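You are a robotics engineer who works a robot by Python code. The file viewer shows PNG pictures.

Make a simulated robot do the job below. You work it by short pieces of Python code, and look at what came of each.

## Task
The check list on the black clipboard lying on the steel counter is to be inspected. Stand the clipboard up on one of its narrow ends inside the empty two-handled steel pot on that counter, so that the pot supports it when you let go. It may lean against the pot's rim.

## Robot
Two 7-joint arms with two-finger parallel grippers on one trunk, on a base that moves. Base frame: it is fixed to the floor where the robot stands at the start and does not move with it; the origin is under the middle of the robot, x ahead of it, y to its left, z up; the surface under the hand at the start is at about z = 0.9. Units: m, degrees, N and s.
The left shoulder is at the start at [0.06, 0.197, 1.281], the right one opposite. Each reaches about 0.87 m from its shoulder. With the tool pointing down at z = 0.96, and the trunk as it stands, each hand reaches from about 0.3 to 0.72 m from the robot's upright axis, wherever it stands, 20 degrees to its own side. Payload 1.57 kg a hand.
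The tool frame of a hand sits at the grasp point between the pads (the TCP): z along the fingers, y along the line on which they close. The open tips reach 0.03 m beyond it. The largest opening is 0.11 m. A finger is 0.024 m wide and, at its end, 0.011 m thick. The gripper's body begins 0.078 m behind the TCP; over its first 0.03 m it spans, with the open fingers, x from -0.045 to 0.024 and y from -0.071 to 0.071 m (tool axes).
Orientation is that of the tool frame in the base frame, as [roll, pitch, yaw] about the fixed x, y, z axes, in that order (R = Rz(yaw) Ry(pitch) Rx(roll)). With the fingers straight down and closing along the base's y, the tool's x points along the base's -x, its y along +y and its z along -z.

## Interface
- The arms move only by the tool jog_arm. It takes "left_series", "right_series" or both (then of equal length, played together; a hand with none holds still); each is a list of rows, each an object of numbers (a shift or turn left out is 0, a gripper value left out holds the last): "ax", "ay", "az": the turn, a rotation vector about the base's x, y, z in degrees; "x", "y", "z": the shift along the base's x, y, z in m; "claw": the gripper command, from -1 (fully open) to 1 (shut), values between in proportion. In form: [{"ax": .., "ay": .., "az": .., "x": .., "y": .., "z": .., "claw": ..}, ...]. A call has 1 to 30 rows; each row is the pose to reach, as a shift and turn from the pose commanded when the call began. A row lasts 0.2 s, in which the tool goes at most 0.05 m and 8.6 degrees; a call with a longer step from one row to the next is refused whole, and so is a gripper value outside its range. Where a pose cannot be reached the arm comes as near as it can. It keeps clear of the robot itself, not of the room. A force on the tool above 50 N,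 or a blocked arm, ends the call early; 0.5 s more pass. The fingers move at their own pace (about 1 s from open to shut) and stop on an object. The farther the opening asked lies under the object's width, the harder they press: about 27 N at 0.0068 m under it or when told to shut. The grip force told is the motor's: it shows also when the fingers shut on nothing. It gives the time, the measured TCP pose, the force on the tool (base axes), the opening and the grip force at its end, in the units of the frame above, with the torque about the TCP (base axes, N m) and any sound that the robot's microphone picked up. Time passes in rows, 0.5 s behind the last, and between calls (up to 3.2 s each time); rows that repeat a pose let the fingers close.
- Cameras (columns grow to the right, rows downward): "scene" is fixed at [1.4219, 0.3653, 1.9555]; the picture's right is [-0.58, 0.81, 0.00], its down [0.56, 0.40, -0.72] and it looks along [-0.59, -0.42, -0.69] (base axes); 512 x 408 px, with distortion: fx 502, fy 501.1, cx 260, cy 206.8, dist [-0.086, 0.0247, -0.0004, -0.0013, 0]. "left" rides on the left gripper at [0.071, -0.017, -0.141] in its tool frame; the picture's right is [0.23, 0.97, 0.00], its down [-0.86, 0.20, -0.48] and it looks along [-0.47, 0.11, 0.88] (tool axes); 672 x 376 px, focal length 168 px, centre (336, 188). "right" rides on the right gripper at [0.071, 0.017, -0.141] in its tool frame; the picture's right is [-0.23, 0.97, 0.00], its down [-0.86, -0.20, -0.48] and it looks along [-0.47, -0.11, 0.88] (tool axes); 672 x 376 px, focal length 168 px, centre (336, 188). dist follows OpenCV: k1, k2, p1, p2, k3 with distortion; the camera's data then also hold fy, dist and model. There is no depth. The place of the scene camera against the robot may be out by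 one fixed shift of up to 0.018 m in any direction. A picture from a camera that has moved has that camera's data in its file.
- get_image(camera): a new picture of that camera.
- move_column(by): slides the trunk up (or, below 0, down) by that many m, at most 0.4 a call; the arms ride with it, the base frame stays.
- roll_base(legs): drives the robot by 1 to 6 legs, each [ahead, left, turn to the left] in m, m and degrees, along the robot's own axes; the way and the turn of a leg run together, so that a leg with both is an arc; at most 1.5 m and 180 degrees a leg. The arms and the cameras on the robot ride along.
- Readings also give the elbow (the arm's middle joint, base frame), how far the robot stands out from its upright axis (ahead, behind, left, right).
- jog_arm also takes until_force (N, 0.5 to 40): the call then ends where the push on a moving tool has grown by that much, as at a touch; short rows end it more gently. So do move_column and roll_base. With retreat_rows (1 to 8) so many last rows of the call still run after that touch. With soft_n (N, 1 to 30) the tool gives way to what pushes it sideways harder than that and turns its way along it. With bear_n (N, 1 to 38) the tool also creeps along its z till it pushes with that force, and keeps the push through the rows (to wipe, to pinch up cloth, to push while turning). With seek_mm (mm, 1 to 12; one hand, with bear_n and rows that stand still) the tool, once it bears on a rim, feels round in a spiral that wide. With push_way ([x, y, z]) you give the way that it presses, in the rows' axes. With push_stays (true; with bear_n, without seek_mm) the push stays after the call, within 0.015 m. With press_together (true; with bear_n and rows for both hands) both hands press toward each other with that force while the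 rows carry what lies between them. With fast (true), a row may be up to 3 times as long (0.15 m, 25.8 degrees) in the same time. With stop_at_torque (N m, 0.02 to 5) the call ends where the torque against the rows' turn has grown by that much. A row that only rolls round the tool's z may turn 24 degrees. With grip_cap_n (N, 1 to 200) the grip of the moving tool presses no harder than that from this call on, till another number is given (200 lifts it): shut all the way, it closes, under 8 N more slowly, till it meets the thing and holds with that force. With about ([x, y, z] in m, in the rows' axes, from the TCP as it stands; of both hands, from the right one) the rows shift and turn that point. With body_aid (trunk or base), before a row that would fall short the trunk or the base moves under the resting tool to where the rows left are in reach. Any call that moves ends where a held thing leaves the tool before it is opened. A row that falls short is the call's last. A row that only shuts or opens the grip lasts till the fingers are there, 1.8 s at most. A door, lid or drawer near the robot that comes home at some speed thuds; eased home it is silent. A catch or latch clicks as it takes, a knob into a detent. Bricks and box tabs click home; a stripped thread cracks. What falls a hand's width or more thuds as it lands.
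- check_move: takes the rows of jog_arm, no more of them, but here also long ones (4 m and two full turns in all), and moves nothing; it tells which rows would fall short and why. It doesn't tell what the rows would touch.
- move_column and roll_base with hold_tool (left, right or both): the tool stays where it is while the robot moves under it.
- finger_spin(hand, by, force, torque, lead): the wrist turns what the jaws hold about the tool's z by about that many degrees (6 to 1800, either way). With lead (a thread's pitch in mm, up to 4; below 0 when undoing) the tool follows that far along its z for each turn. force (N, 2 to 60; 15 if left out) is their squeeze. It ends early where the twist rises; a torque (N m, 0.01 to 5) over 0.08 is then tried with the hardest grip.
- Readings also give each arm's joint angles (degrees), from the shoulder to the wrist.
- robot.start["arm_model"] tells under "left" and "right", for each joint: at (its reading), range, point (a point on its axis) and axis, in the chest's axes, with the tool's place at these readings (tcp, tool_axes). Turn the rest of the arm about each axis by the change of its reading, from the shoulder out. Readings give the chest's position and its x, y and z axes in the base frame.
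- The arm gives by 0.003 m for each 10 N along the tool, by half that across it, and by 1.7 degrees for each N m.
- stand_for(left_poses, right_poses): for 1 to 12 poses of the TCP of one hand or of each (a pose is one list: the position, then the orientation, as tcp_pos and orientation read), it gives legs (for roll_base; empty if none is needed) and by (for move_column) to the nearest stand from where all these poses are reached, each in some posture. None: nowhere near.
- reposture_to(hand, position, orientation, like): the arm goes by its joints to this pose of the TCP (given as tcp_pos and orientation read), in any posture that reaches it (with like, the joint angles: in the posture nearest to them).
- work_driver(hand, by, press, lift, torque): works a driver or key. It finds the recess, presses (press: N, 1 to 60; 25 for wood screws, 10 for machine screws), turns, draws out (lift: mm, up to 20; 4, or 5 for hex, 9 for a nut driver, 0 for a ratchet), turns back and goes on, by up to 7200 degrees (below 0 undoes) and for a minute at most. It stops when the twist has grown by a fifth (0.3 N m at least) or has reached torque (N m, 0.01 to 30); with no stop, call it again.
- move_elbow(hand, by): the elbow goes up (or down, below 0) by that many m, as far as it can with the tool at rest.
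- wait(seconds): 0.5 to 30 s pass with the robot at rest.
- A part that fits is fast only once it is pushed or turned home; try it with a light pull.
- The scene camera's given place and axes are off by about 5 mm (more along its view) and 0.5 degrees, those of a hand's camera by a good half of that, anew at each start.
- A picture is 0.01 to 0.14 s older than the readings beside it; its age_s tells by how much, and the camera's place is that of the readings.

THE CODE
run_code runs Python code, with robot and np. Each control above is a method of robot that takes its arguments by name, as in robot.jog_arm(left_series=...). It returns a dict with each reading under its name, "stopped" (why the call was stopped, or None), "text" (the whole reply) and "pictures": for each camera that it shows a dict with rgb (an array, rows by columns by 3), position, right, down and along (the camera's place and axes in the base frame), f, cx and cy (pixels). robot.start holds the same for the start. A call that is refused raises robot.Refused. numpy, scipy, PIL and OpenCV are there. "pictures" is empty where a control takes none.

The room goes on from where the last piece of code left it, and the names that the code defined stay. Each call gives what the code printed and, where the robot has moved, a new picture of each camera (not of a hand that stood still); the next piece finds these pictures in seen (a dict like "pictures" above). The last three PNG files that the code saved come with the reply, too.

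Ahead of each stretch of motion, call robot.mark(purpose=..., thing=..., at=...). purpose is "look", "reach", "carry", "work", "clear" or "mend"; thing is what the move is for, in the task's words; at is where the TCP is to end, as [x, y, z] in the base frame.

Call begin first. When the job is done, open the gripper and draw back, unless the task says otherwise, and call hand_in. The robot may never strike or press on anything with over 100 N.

Request:
begin()

```text
The code runs in /workdir/runs/start0.
clock: 0.0
left_tcp_pos: [0.4494, 0.0221, 1.307]
left_orientation: [-179.9, 0.0, 179.9]
left_force: [-0.2, 0.0, -0.3]
left_moment: [0.02, 0.0, 0.01]
left_width: 0.1099
left_grip_force: 0.1
left_joint angles: [-16.7, 15.0, 9.3, 85.4, -2.4, 79.7, 26.2]
left_elbow: [0.1677, 0.1583, 1.5719]
right_tcp_pos: [0.4195, -0.3275, 1.3177]
right_orientation: [180.0, -0.1, -180.0]
right_force: [0.1, -0.4, 0.3]
right_moment: [-0.03, -0.01, -0.01]
right_width: 0.11
right_grip_force: 0.1
right_joint angles: [3.7, 6.6, -17.8, 94.7, 2.1, 79.0, -21.8]
right_elbow: [0.128, -0.2144, 1.5863]
trunk travel left (down, up): [-0.776, 0.214]
robot x, y, heading: [0.0027, -0.0018, -0.1]
stands out: [0.499, 0.29, 0.28, 0.399]
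chest position: [0.002, -0.002, 1.2806]
chest axes: [[1.0, 0.0, -0.0018], [0.0, 1.0, 0.0009], [0.0018, -0.0009, 1.0]]
at 0 s; pictures: scene, right, left
```

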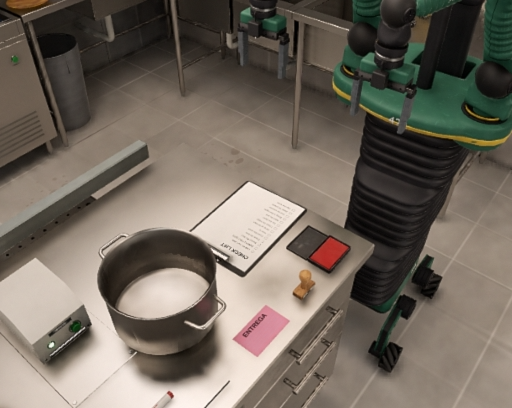

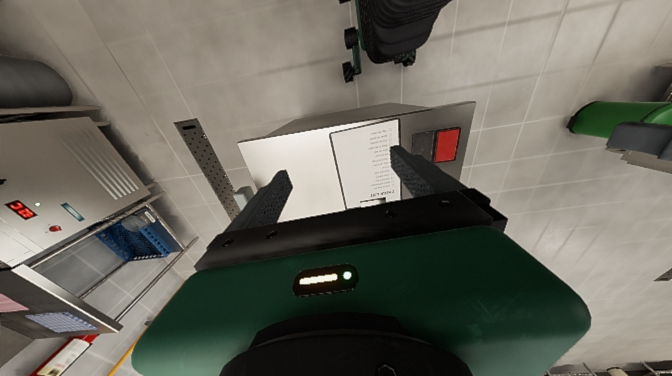

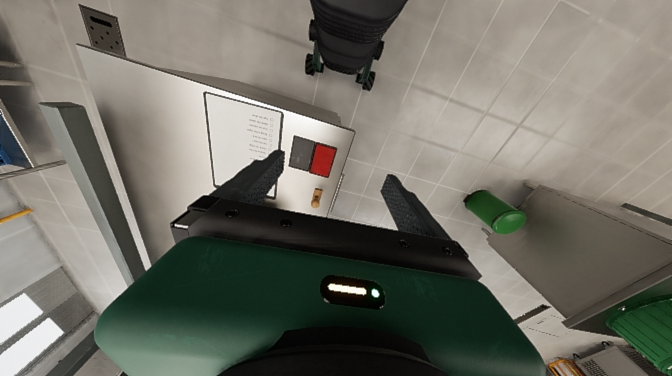

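```python
from PIL import Image
import cv2
print(robot.start.keys())
P=robot.start['pictures']
for k,v in P.items():
    print(k,{a:b for a,b in v.items() if a!='rgb'})
    im=Image.fromarray(v['rgb']); im.resize((im.width*3,im.height*3),Image.LANCZOS).save(f'{k}0.png')
print(robot.start['arm_model'])
```

```text
dict_keys(['stopped', 'text', 'clock', 'left_tcp_pos', 'left_orientation', 'left_force', 'left_moment', 'left_width', 'left_grip_force', 'left_joint angles', 'left_elbow', 'right_tcp_pos', 'right_orientation', 'right_force', 'right_moment', 'right_width', 'right_grip_force', 'right_joint angles', 'right_elbow', 'trunk travel left (down, up)', 'robot x, y, heading', 'stands out', 'chest position', 'chest axes', 'pictures', 'arm_model'])
scene {'position': array([1.4219, 0.3653, 1.9555]), 'right': array([-0.5818,  0.8133,  0.    ]), 'down': array([ 0.5648,  0.404 , -0.7196]), 'along': array([-0.5852, -0.4187, -0.6944]), 'f': 502.0, 'cx': 260.0, 'cy': 206.8, 'fy': 501.1, 'dist': array([-0.086 ,  0.0247, -0.0004, -0.0013,  0.    ]), 'model': 'radial', 'age_s': 0.044}
right {'position': array([ 0.3476, -0.3139,  1.4578]), 'right': array([0.2296, 0.9734, 0.    ]), 'down': array([ 0.8553, -0.2017,  0.4772]), 'along': array([ 0.4644, -0.1096, -0.8788]), 'f': 167.7, 'cx': 336.0, 'cy': 188.0, 'age_s': 0.024}
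left {'position': array([0.3794, 0.0051, 1.4472]), 'right': array([-0.2278,  0.9737, -0.0012]), 'down': array([0.8563, 0.2009, 0.4758]), 'along': array([ 0.4636,  0.1074, -0.8795]), 'f': 167.7, 'cx': 336.0, 'cy': 188.0, 'age_s': 0.022}
{'left': {'at': [-16.69, 15.02, 9.34, 85.44, -2.44, 79.66, 26.19], 'range': [[-129.0, 129.0], [-18.0, 155.0], [-147.0, 147.0], [2.0, 147.0], [-164.0, 164.0], [-115.0, 115.0], [-172.0, 172.0]], 'point': [[0.0579, 0.1983, -0.0991], [0.0577, 0.1984, 0.0009], [0.0806, 0.1915, 0.0909], [0.165, 0.1603, 0.292], [0.2588, 0.1159, 0.3095], [0.4446, 0.0246, 0.2725], [0.4449, 0.0245, 0.2025]], 'axis': [[-0.0018, 0.0009, 1.0], [0.2872, 0.9579, -0.0003], [-0.2465, 0.0736, -0.9663], [0.4336, 0.9001, -0.0421], [-0.8836, 0.4339, 0.1761], [0.4407, 0.8976, -0.0001], [-0.003, 0.0017, 1.0]], 'slides': [False, False, False, False, False, False, False], 'tcp': [0.4454, 0.0242, 0.0295], 'tool_axes': [[-1.0, -0.0006, -0.003], [-0.0006, 1.0, -0.0017], [0.003, -0.0017, -1.0]]}, 'right': {'at': [3.68, 6.57, -17.84, 94.71, 2.08, 79.0, -21.81], 'range': [[-129.0, 129.0], [-18.0, 155.0], [-147.0, 147.0], [2.0, 147.0], [-164.0, 164.0], [-115.0, 115.0], [-172.0, 172.0]], 'point': [[0.0579, -0.1961, -0.0988], [0.0577, -0.196, 0.0012], [0.0681, -0.1966, 0.0938], [0.1254, -0.211, 0.3061], [0.2223, -0.2485, 0.3223], [0.4142, -0.3252, 0.2828], [0.4144, -0.3252, 0.2128]], 'axis': [[0.0018, -0.0009, -1.0], [0.0643, 0.9979, -0.0008], [0.1124, -0.0065, 0.9936], [0.3649, 0.9304, -0.0352], [0.9119, -0.3648, -0.1881], [0.3715, 0.9284, 0.0005], [0.0028, -0.0006, -1.0]], 'slides': [False, False, False, False, False, False, False], 'tcp': [0.4149, -0.3253, 0.0398], 'tool_axes': [[-1.0, 0.0, -0.0028], [0.0, 1.0, -0.0006], [0.0028, -0.0006, -1.0]]}}
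at 0 s; pictures: scene0.png
```

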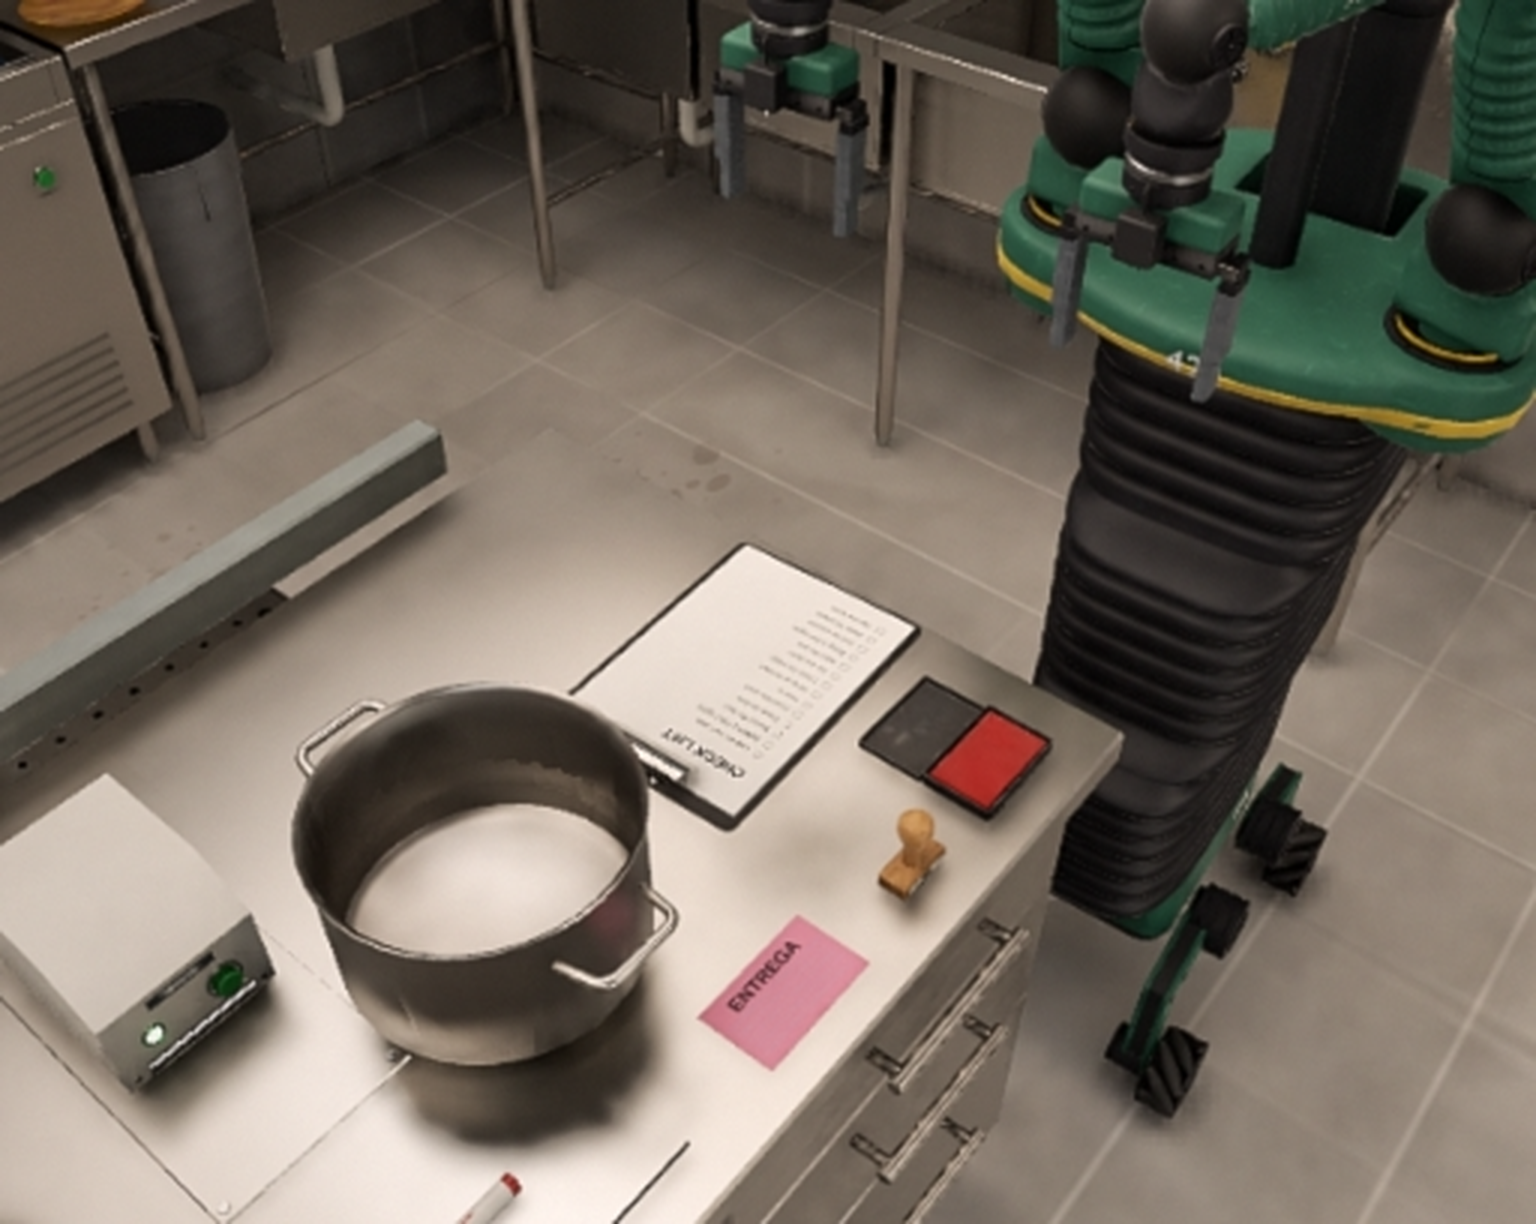

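View /workdir/runs/start0/left0.png

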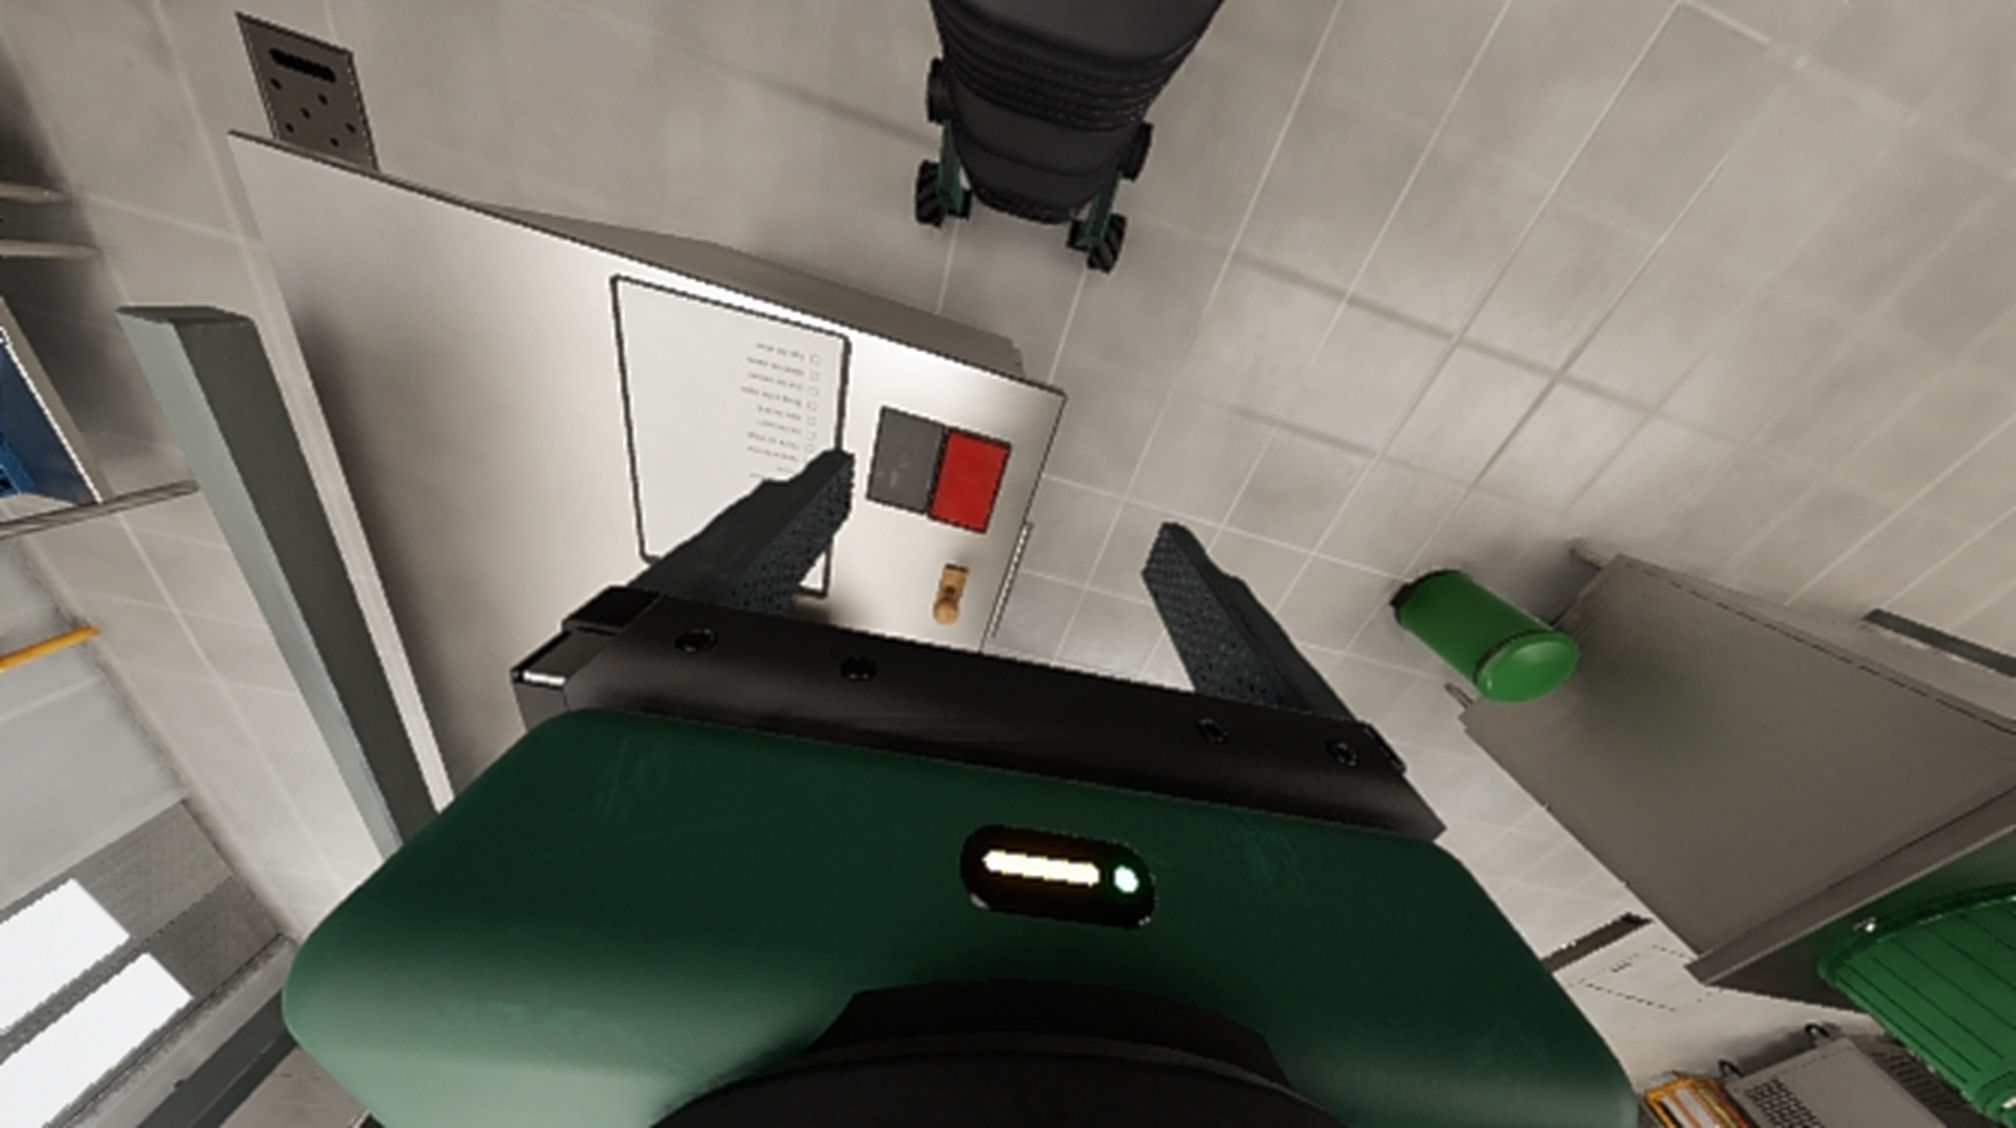

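View /workdir/runs/start0/right0.png

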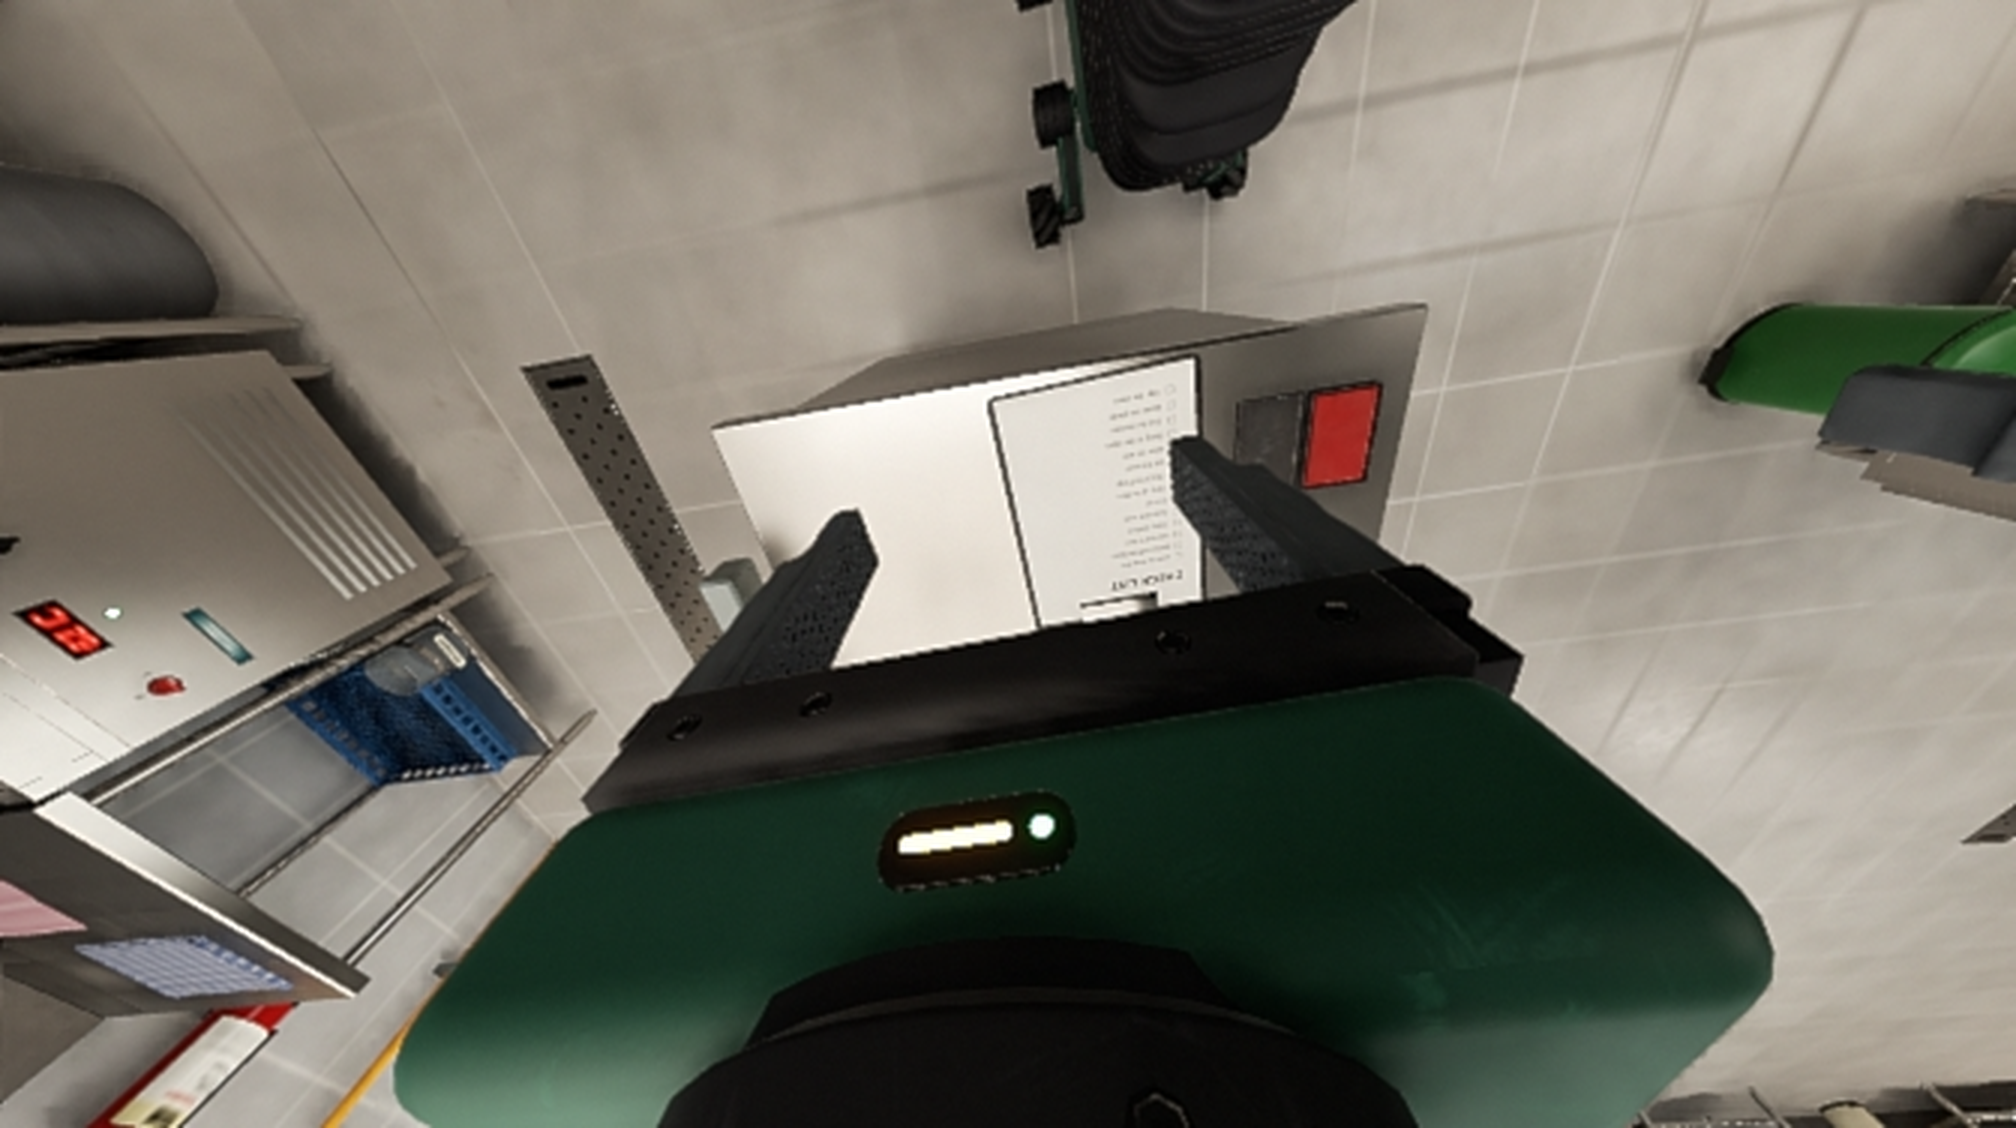

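```python
from scipy.spatial.transform import Rotation as Rot
from scipy.optimize import least_squares
np.set_printoptions(precision=4,suppress=True)
def ray(c,u,v):
    if 'dist' in c:
        K=np.array([[c['f'],0,c['cx']],[0,c.get('fy',c['f']),c['cy']],[0,0,1]])
        x,y=cv2.undistortPoints(np.array([[[u,v]]],float),K,np.array(c['dist'])).ravel()
    else:
        x=(u-c['cx'])/c['f']; y=(v-c['cy'])/c['f']
    d=x*np.array(c['right'])+y*np.array(c['down'])+np.array(c['along'])
    return np.array(c['position']),d/np.linalg.norm(d)
def proj(c,p):
    p=np.atleast_2d(p)-np.array(c['position'])
    q=np.stack([p@c['right'],p@c['down'],p@c['along']],1)
    K=np.array([[c['f'],0,c['cx']],[0,c.get('fy',c['f']),c['cy']],[0,0,1]])
    return cv2.projectPoints(q,np.zeros(3),np.zeros(3),K,np.array(c.get('dist',np.zeros(5)),float))[0].reshape(-1,2)
def onz(c,u,v,z):
    o,d=ray(c,u,v); return o+d*(z-o[2])/d[2]
def tri(*obs):
    A=np.zeros((3,3));b=np.zeros(3);R=[]
    for c,u,v in obs:
        o,d=ray(c,u,v);M=np.eye(3)-np.outer(d,d);A+=M;b+=M@o;R.append((o,M))
    p=np.linalg.solve(A,b)
    return p,[round(float(np.linalg.norm(M@(p-o))),4) for o,M in R]
def crop(c,x0,y0,x1,y1,s,name,grid=10,pts=None):
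    im=Image.fromarray(c['rgb']).crop((x0,y0,x1,y1)).resize(((x1-x0)*s,(y1-y0)*s),Image.BICUBIC)
    a=np.array(im)
    if grid:
        for x in range((x0//grid+1)*grid,x1,grid):
            X=int((x-x0+.5)*s); cv2.line(a,(X,0),(X,8),(0,255,255),1); cv2.putText(a,str(x),(X-12,20),0,.35,(0,255,255),1)
        for y in range((y0//grid+1)*grid,y1,grid):
            Y=int((y-y0+.5)*s); cv2.line(a,(0,Y),(8,Y),(0,255,255),1); cv2.putText(a,str(y),(10,Y+4),0,.35,(0,255,255),1)
    if pts is not None:
        for u,v in proj(c,np.array(pts)):
            cv2.circle(a,(int((u-x0+.5)*s),int((v-y0+.5)*s)),2,(255,0,0),-1)
    Image.fromarray(a).save(name)
S,L,Rr=P['scene'],P['left'],P['right']
f=lambda c,u,v:(c,(u+.5)/3-.5,(v+.5)/3-.5)
print('cb near right',tri(f(S,745,541),f(L,612,274),f(Rr,988,401)))
print('cb near left',tri(f(S,922,628),f(L,851,338),f(Rr,1199,354)))
print('cb far left',tri(f(S,731,831),f(L,828,598)))
print('counter corner L',tri(f(S,1123,735),f(L,1066,394),f(Rr,1427,306)))
print('counter corner R',tri(f(L,229,133),f(Rr,712,429)))
print('ink',tri(f(S,1052,744),f(L,1012,445),f(Rr,1384,381)))
crop(S,80,170,330,370,6,'a.png')
```

```text
cb near right (array([ 0.4488, -0.3671,  0.8968]), [0.0095, 0.0018, 0.0092])
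cb near left (array([ 0.4527, -0.1424,  0.8997]), [0.0093, 0.003, 0.0079])
cb far left (array([ 0.7728, -0.1489,  0.8954]), [0.0045, 0.0045])
counter corner L (array([0.4583, 0.0833, 0.8934]), [0.0072, 0.0015, 0.0058])
counter corner R (array([ 0.4078, -0.6631,  0.9004]), [0.0062, 0.0062])
ink (array([0.5198, 0.0393, 0.9082]), [0.0084, 0.0013, 0.0072])
at 0 s; pictures: a.png
```

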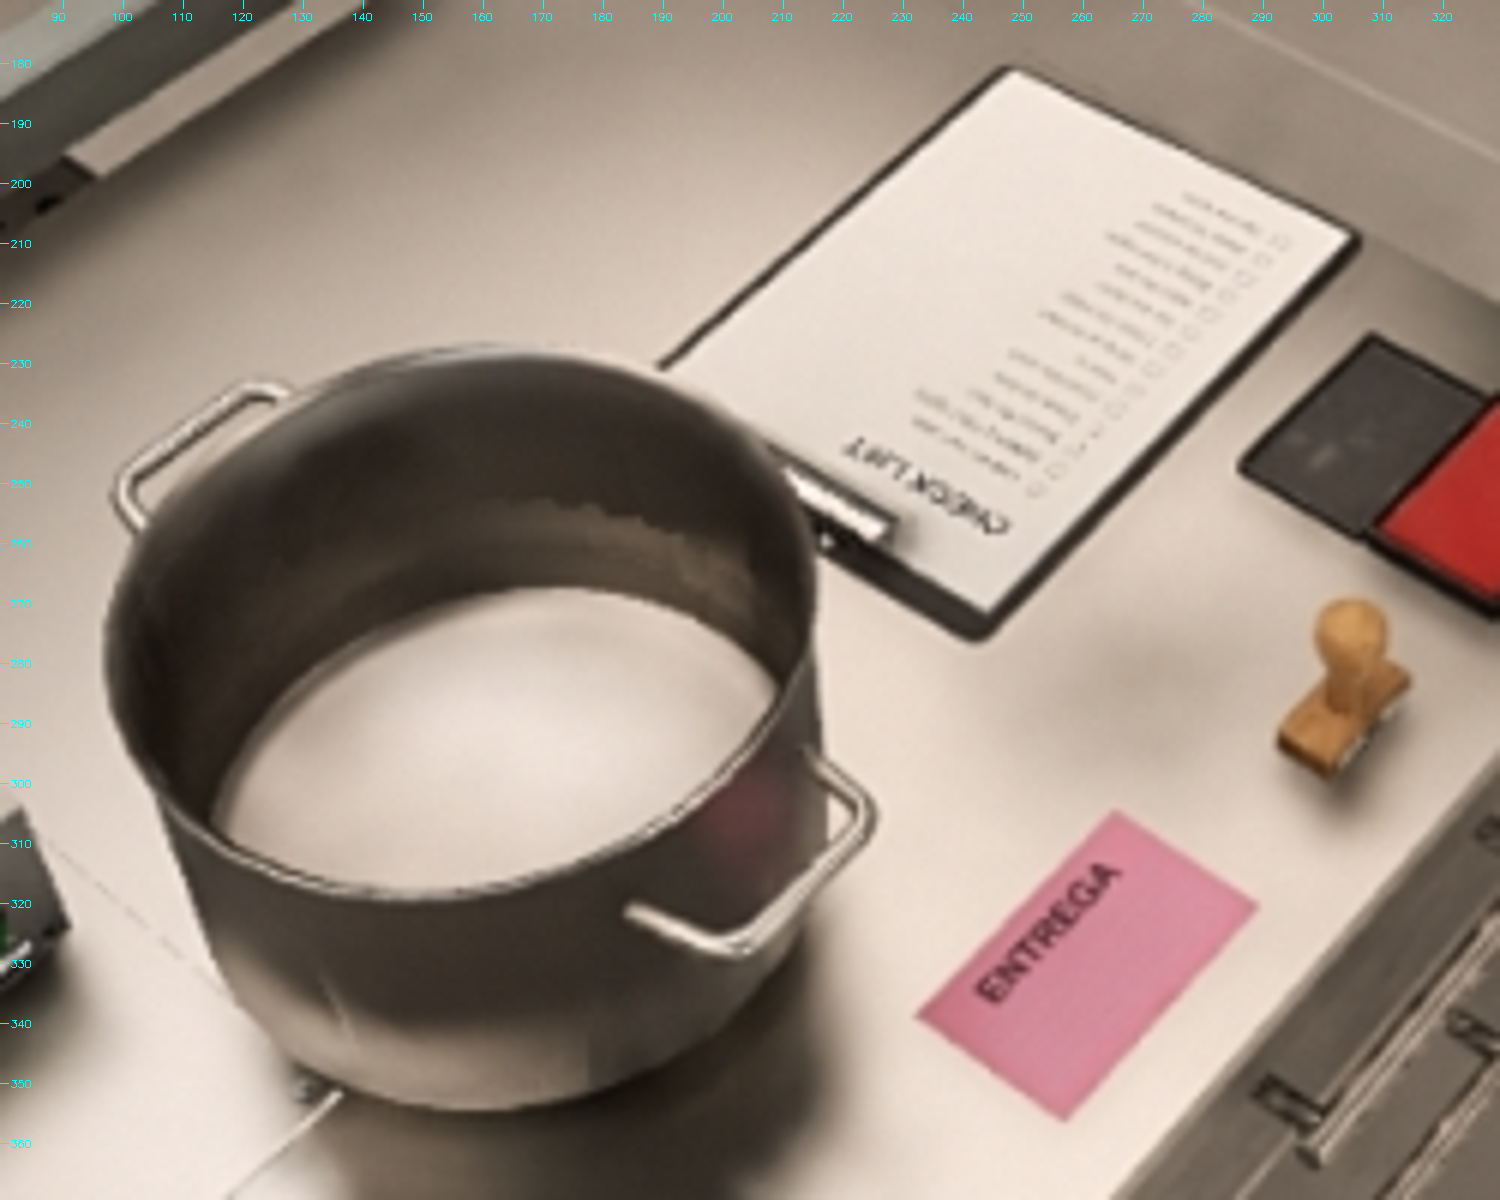

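```python
def g(c,u,v,z): 
    _,a,b=f(c,u,v); return onz(c,a,b,z)
for n,obs,z in [('nr',[(S,745,541),(L,612,274),(Rr,988,401)],.903),('nl',[(S,922,628),(L,851,338),(Rr,1199,354)],.903),('fl',[(S,731,831),(L,828,598)],.903),('fr',[(L,641,560)],.903),('cL',[(S,1123,735),(L,1066,394),(Rr,1427,306)],.9),('cR',[(L,229,133),(Rr,712,429)],.9)]:
    print(n,[g(*o,z) for o in obs])
h=lambda X,Y:(80+X/6-.5,170+Y/6-.5)
rim=[h(*p) for p in [(105,650),(120,580),(160,515),(230,445),(320,385),(400,355),(490,345),(590,352),(680,385),(760,445),(805,515),(818,590),(808,660),(770,735),(700,805),(620,850),(520,885),(410,898),(310,888),(220,852),(150,780),(115,715)]]
bot=[h(*p) for p in [(260,1030),(320,1080),(400,1105),(470,1110),(560,1098),(640,1070),(720,1022),(790,950)]]
def circ(pts,z):
    q=np.array([onz(S,u,v,z)[:2] for u,v in pts])
    r=least_squares(lambda p:np.linalg.norm(q-p[:2],axis=1)-p[2],[*q.mean(0),.13]);return r.x,np.abs(r.fun).max()
for z in [1.02,1.04,1.05,1.06,1.07,1.08,1.1]: print(z,circ(rim,z))
print('bottom',circ(bot,.9),circ(bot,.905))
ib=[h(*p) for p in [(212,810),(240,745),(300,675),(380,622),(470,595),(560,586),(650,598),(720,630),(778,685)]]
print('inner bottom',circ(ib,.905))
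crop(L,190,75,370,215,8,'a.png');crop(Rr,315,95,485,215,8,'b.png')
```

```text
nr [array([ 0.4567, -0.3724,  0.903 ]), array([ 0.4492, -0.3615,  0.903 ]), array([ 0.442 , -0.3592,  0.903 ])]
nl [array([ 0.4604, -0.1487,  0.903 ]), array([ 0.4534, -0.1387,  0.903 ]), array([ 0.4465, -0.1377,  0.903 ])]
fl [array([ 0.7771, -0.1501,  0.903 ]), array([ 0.7656, -0.1424,  0.903 ])]
fr [array([ 0.7624, -0.3687,  0.903 ])]
cL [array([0.4706, 0.0804, 0.9   ]), array([0.4565, 0.0836, 0.9   ]), array([0.4542, 0.0844, 0.9   ])]
cR [array([ 0.4141, -0.6648,  0.9   ]), array([ 0.4016, -0.6624,  0.9   ])]
1.02 (array([ 0.9519, -0.2728,  0.1404]), np.float64(0.0023874421724524586))
1.04 (array([ 0.962 , -0.2592,  0.1374]), np.float64(0.002336401185380116))
1.05 (array([ 0.967 , -0.2524,  0.1359]), np.float64(0.002310880691063527))
1.06 (array([ 0.972 , -0.2456,  0.1344]), np.float64(0.0022853601974707483))
1.07 (array([ 0.977 , -0.2387,  0.1329]), np.float64(0.0022598397040588247))
1.08 (array([ 0.982 , -0.2319,  0.1314]), np.float64(0.002234319209525687))
1.1 (array([ 0.9921, -0.2183,  0.1284]), np.float64(0.0021832782228781156))
bottom (array([ 0.9671, -0.255 ,  0.1352]), np.float64(0.0014994629807670024)) (array([ 0.9693, -0.252 ,  0.1346]), np.float64(0.0014923598868155918))
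inner bottom (array([ 0.9698, -0.2513,  0.129 ]), np.float64(0.0012192192080298092))
at 0 s; pictures: a.png, b.png
```

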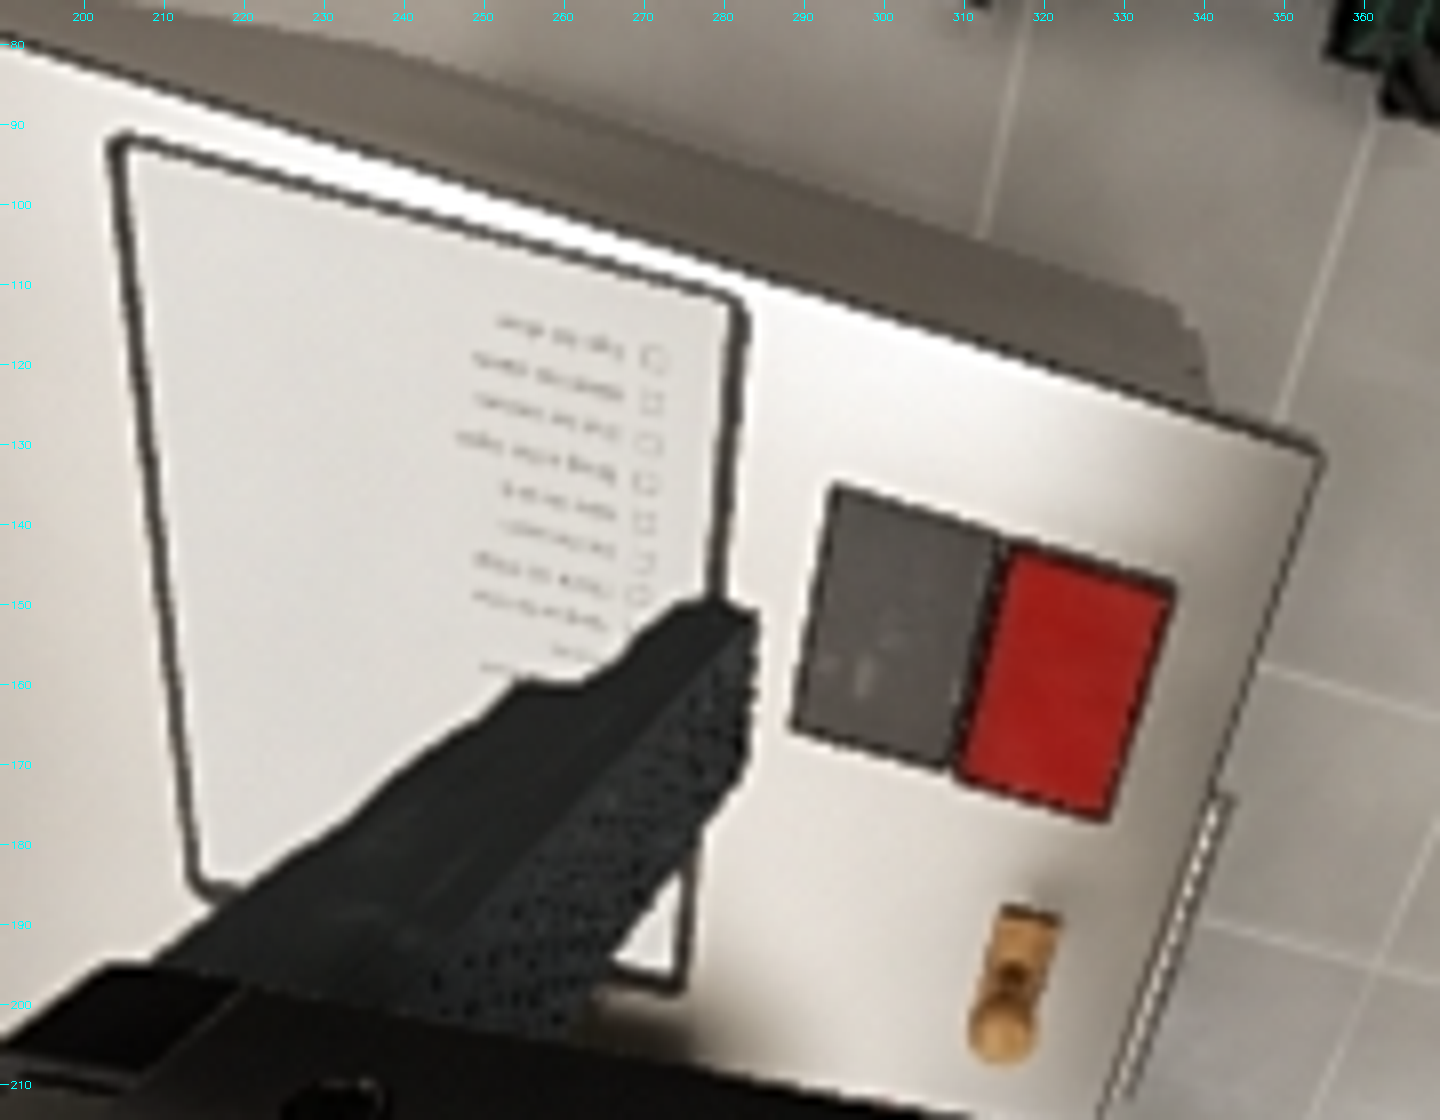

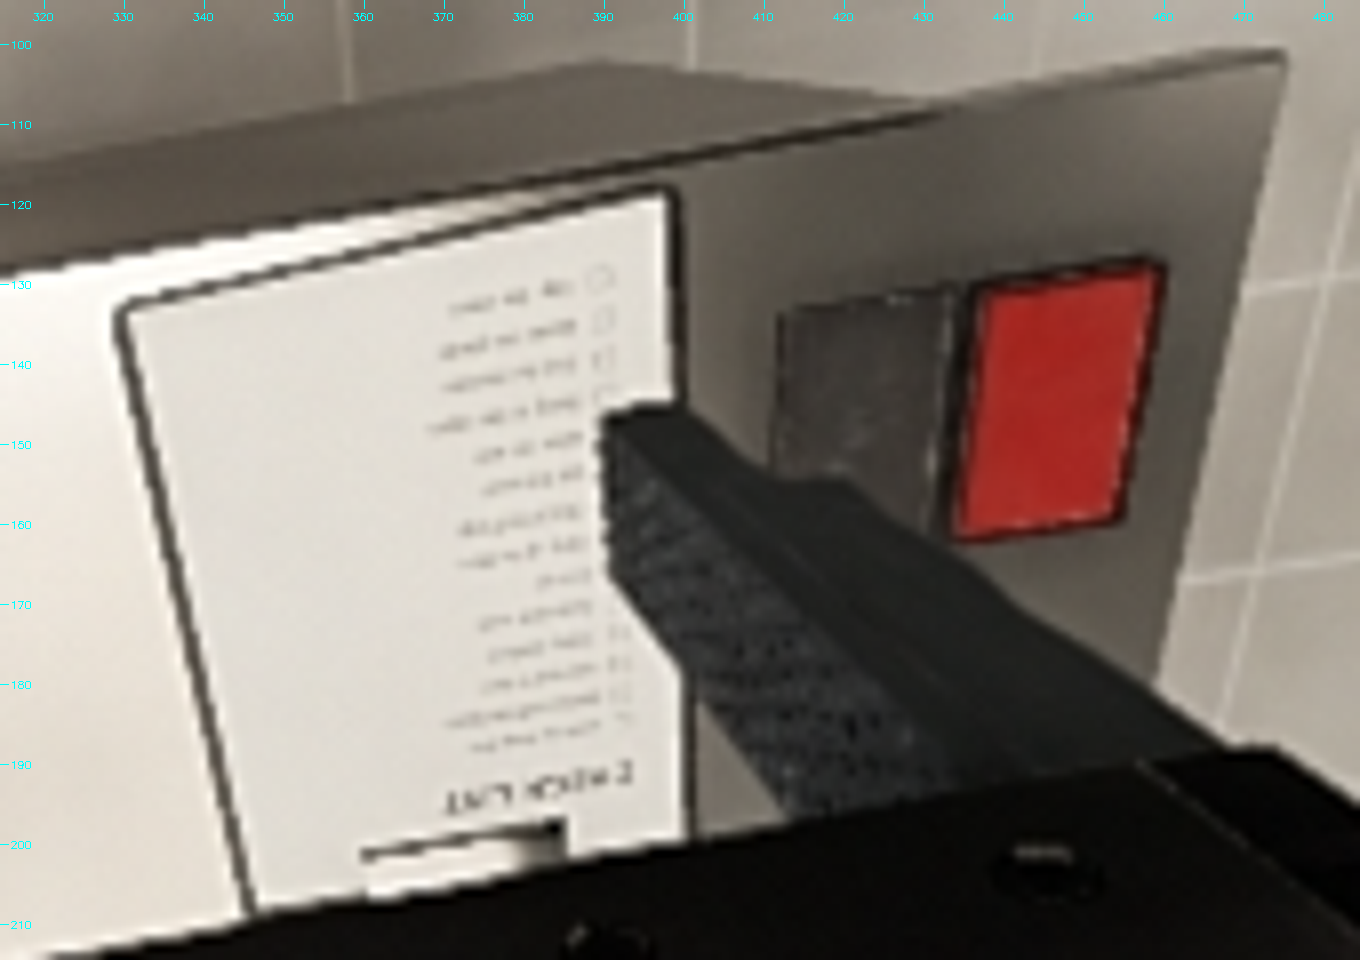

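```python
print('wheels',g(L,925,226,0.05),g(L,1100,272,0.05),g(Rr,1047,248,.05),g(S,1165,1115,.02))
print('cabinet foot',g(L,715,241,0.0),g(L,1010,337,0.0),g(Rr,890,357,0),g(Rr,1170,308,0))
print('cab tri',tri(f(L,715,241),f(Rr,890,357)),tri(f(L,1010,337),f(Rr,1170,308)))
def ori(pitch,up=1,yaw=0):
    # fingers point ahead, 'pitch' degrees below level; closing line in the vertical plane
    z=np.array([np.cos(np.radians(pitch)),0,-np.sin(np.radians(pitch))]); x=np.array([0,up,0.]); y=np.cross(z,x)
    return Rot.from_euler('z',yaw,degrees=True)*Rot.from_matrix(np.stack([x,y,z],1))
def pose(p,R): return [*map(float,p),*map(float,R.as_euler('xyz',degrees=True))]
import warnings; warnings.filterwarnings('ignore')
for up in (1,-1):
    for n,ps in dict(drag=[pose([.6,-.252,.935],ori(90,up)),pose([.5,-.252,.935],ori(90,up))],grasp=[pose([.31,-.25,.903],ori(0,up)),pose([.385,-.25,.903],ori(0,up))],over=[pose([.82,-.245,1.33],ori(62,up))],fin=[pose([.85,-.245,1.174],ori(68,up))]).items():
        try:
            r=robot.stand_for(right_poses=ps); print(up,n,r['text'])
        except Exception as e: print(up,n,e)
```

```text
wheels [ 0.2916 -0.2168  0.05  ] [0.2872 0.2062 0.05  ] [ 0.2794 -0.2053  0.05  ] [0.2876 0.2139 0.02  ]
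cabinet foot [ 0.4347 -0.7165  0.    ] [0.4786 0.0293 0.    ] [ 0.4241 -0.6613  0.    ] [0.4787 0.0821 0.    ]
cab tri (array([ 0.42  , -0.6122,  0.208 ]), [0.0068, 0.0068]) (array([0.4623, 0.026 , 0.206 ]), [0.0022, 0.0022])
1 drag legs: [[0.075, 0.0, 0.0]]
by: 0.0
1 grasp legs: []
by: 0.0
1 over legs: [[0.15, 0.0, 0.0]]
by: 0.2
1 fin legs: [[0.15, 0.075, 0.0], [0.0, 0.0, 15.0]]
by: 0.1
-1 drag legs: [[0.075, 0.0, 0.0]]
by: 0.0
-1 grasp legs: []
by: 0.0
-1 over legs: [[0.15, 0.0, 0.0]]
by: 0.2
-1 fin legs: [[0.15, 0.075, 0.0], [0.0, 0.0, 15.0]]
by: 0.1
at 0 s; pictures: scene
```

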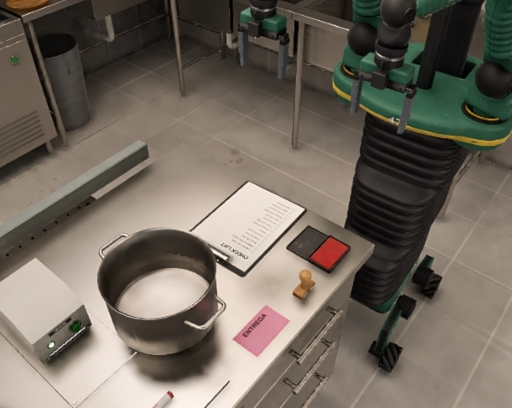

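```python
AM=robot.start['arm_model']
def fk(hand,q,allp=False):
    m=AM[hand]; R=np.eye(3); t=np.zeros(3); pts=[]
    for i in range(7):
        a=np.array(m['axis'][i]);a/=np.linalg.norm(a);p=np.array(m['point'][i])
        pts.append(R@p+t)
        Ri=Rot.from_rotvec(a*np.radians(q[i]-m['at'][i])).as_matrix()
        t=R@(p-Ri@p)+t; R=R@Ri
    p=R@np.array(m['tcp'])+t; T=R@np.array(m['tool_axes']).T
    return (p,T,pts) if allp else (p,T)
def ik(hand,p,R,q0,chest=(0.002,-.002,1.2806),hd=0,w=1e-4):
    Rz=Rot.from_euler('z',hd,degrees=True).as_matrix()
    pl=Rz.T@(np.array(p)-chest); Rl=Rz.T@R.as_matrix(); rg=np.array(AM[hand]['range'])
    q0=np.clip(q0,rg[:,0]+.1,rg[:,1]-.1)
    def res(q):
        a,b=fk(hand,q); return np.r_[(a-pl)*10,Rot.from_matrix(b@Rl.T).as_rotvec()*2,(q-q0)*w]
    r=least_squares(res,q0,bounds=(rg[:,0],rg[:,1])); return r.x,np.linalg.norm(r.fun[:6])
q0=np.array(robot.start['right_joint angles'])
rng=np.random.default_rng(0)
for up in (1,-1):
  for dz in (0,-.15):
    print('grasp up',up,'dz',dz)
    for k in range(6):
        rg=np.array(AM['right']['range']); qq=q0 if k==0 else rng.uniform(rg[:,0],rg[:,1])*.7
        q,e=ik('right',[.385,-.25,.903],ori(0,up),qq,chest=(0,0,1.28+dz))
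        if e<.01: print(q.round(0),(fk('right',q,True)[2][3]+[0,0,1.28+dz]).round(2))
st=robot.start
def rows_to(st,hand,poses):
    p0=np.array(st[hand+'_tcp_pos']);R0=Rot.from_euler('xyz',st[hand+'_orientation'],degrees=True); out=[]
    for p,R in poses:
        d=np.array(p)-p0; a=(R*R0.inv()).as_rotvec(degrees=True)
        out.append(dict(x=d[0],y=d[1],z=d[2],ax=a[0],ay=a[1],az=a[2]))
    return [{k:float(v) for k,v in r.items()} for r in out]
for up in (1,-1):
    ps=[([.57,-.252,.96],ori(90,up)),([.57,-.252,.935],ori(90,up)),([.48,-.252,.935],ori(90,up)),([.46,-.252,.98],ori(80,up)),([.33,-.252,.96],ori(40,up)),([.31,-.252,.903],ori(0,up)),([.385,-.252,.903],ori(0,up))]
    print(up,robot.check_move(right_series=rows_to(st,'right',ps))['text'])
    print('L',up,robot.check_move(left_series=rows_to(st,'left',ps))['text'])
```

```text
grasp up 1 dz 0
[  51.  109.    6.  115.  121.  111. -130.] [ 0.24 -0.41  1.15]
[  47.  108.    4.  115.  125.  115. -127.] [ 0.25 -0.4   1.15]
[ -42.  120.  -17.  115. -125.  115.  -37.] [ 0.25 -0.04  1.1 ]
[ -42.  120.  -17.  115. -125.  115.  -37.] [ 0.25 -0.04  1.1 ]
[-114.  135.  -10.  115.   95.  -59.  158.] [-0.01 -0.02  1.04]
[105. 119.  17. 115. -92. -63.  38.] [ 0.   -0.44  1.1 ]
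grasp up 1 dz -0.15
[  52.   85.    8.  146.  122.  115. -136.] [ 0.26 -0.44  1.12]
[ 81.  92.  18. 146. -70. -87.  30.] [ 0.11 -0.5   1.09]
[ -50.  106.  -25.  146. -122.  115.  -17.] [0.26 0.02 1.02]
[ -50.  106.  -25.  146. -122.  115.  -17.] [0.26 0.02 1.02]
[-126.  130.   -9.  146.   78.  -49. -172.] [-0.07 -0.02  0.91]
[ 70.  89.  15. 146. -66. -99.  35.] [ 0.17 -0.48  1.1 ]
grasp up -1 dz 0
[-68. 126. -17. 115.  73. -94. -26.] [0.15 0.01 1.07]
[ -42.  120.  -17.  115.   55. -115.  -37.] [ 0.25 -0.04  1.1 ]
[129. 125.  17. 115.  71.  42.  43.] [-0.08 -0.38  1.07]
[ -55.  123.  -17.  115. -115.  104.  150.] [ 0.2  -0.    1.08]
[  96.  117.   16.  115.  -87.  -71. -142.] [ 0.04 -0.46  1.11]
grasp up -1 dz -0.15
[  52.   85.    8.  146.  -58. -115. -136.] [ 0.26 -0.44  1.12]
[  72.   89.   15.  146.  -67.  -96. -146.] [ 0.16 -0.49  1.1 ]
[110. 103.  24. 146. 103.  58.  21.] [-0.03 -0.48  1.03]
[ -59.  110.  -25.  146.   63. -107.  -12.] [0.22 0.04 1.  ]
[  52.   85.    8.  146.  -58. -115. -136.] [ 0.26 -0.44  1.12]
[  52.   85.    8.  146.  -58. -115. -136.] [ 0.26 -0.44  1.12]
1 right hand would fall short: row 5, 6, 7 (row 5: joint 4 at its end (1 is at the shoulder); short by 0.07 m and 23.0 degrees; another posture of the arm reaches the last pose; with body_aid the robot looks for a place from which the rows are in reach)
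L 1 left hand would fall short: row 1, 2, 3, 5, 6, 7 (row 1: the arm would meet the robot's body; short by 0.104 m and 20.0 degrees; no clear posture reaches the last pose from here; it does with the base -0.1 m ahead and 0.0 to the left and the trunk moved by -0.3; with body_aid the robot looks for a place from which the rows are in reach)
-1 right hand would fall short: row 5, 6, 7 (row 5: joint 4 at its end (1 is at the shoulder); short by 0.07 m and 23.0 degrees; another posture of the arm reaches the last pose; with body_aid the robot looks for a place from which the rows are in reach)
L -1 left hand would fall short: row 1, 2, 3, 4, 5, 6, 7 (row 1: the arm would meet the robot's body; short by 0.104 m and 20.0 degrees; no clear posture reaches the last pose from here; it does with the base -0.2 m ahead and 0.0 to the left and the trunk moved by -0.3; with body_aid the robot looks for a place from which the rows are in reach)
at 0 s; pictures: scene
```

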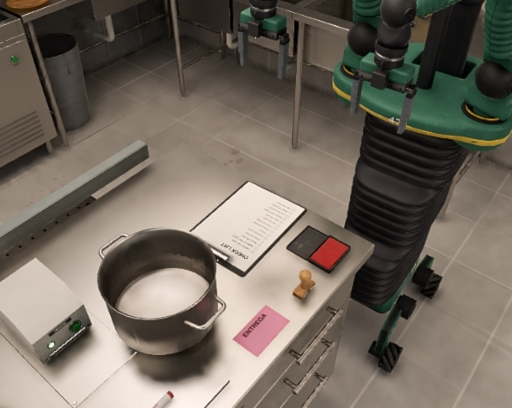

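```python
up=1
for back in (.15,.2,.25,.3):
  for dz in (0,-.1):
    o=np.array([back,0,-dz])
    ps=[([.48,-.252,.98-dz],ori(90,up)),(np.array([.29,-.252,.95])+o,ori(45,up)),(np.array([.31,-.252,.903])+o,ori(0,up)),(np.array([.385,-.252,.903])+o,ori(0,up)),(np.array([.41,-.252,1.02])+o,ori(20,up))]
    print(back,dz,robot.check_move(right_series=rows_to(st,'right',ps))['text'])
for fw in (.08,.11):
  for dz in (.1,.2):
    o=np.array([-fw,0,-dz])
    def bp(bx,bz,lean,Lg=.288):
        a=np.radians(lean);return (np.array([bx-Lg*np.sin(a),-.245,bz+Lg*np.cos(a)])+o,ori(90-lean,up))
    ps=[bp(.8,1.09,40),bp(.95,1.08,35),bp(.96,1.0,28),bp(.955,.92,22),bp(.955,.905,22),bp(.945,.905,18)]
    print(fw,dz,robot.check_move(right_series=rows_to(st,'right',ps))['text'])
```

```text
0.15 0 every row is in reach
0.15 -0.1 right hand would fall short: row 2, 3, 4 (row 2: joint 4 at its end (1 is at the shoulder); short by 0.008 m and 7.0 degrees; another posture of the arm reaches the last pose; with body_aid the robot looks for a place from which the rows are in reach)
0.2 0 every row is in reach
0.2 -0.1 every row is in reach
0.25 0 every row is in reach
0.25 -0.1 every row is in reach
0.3 0 every row is in reach
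0.3 -0.1 every row is in reach
0.08 0.1 right hand would fall short: row 6 (row 6: the arm is stretched; short by 0.008 m and 3.0 degrees; no clear posture reaches the last pose from here; it does with the base 0.1 m ahead and 0.0 to the left; it does with the tool turned by [0.0, -30.0, 0.0] degrees about the base axes; with body_aid the robot looks for a place from which the rows are in reach)
0.08 0.2 right hand would fall short: row 6 (row 6: the arm is stretched; short by 0.01 m and 4.0 degrees; no clear posture reaches the last pose from here; it does with the base 0.1 m ahead and 0.0 to the left; it does with the tool turned by [0.0, -30.0, 0.0] degrees about the base axes; with body_aid the robot looks for a place from which the rows are in reach)
0.11 0.1 every row is in reach
0.11 0.2 every row is in reach
at 0 s; pictures: scene
```

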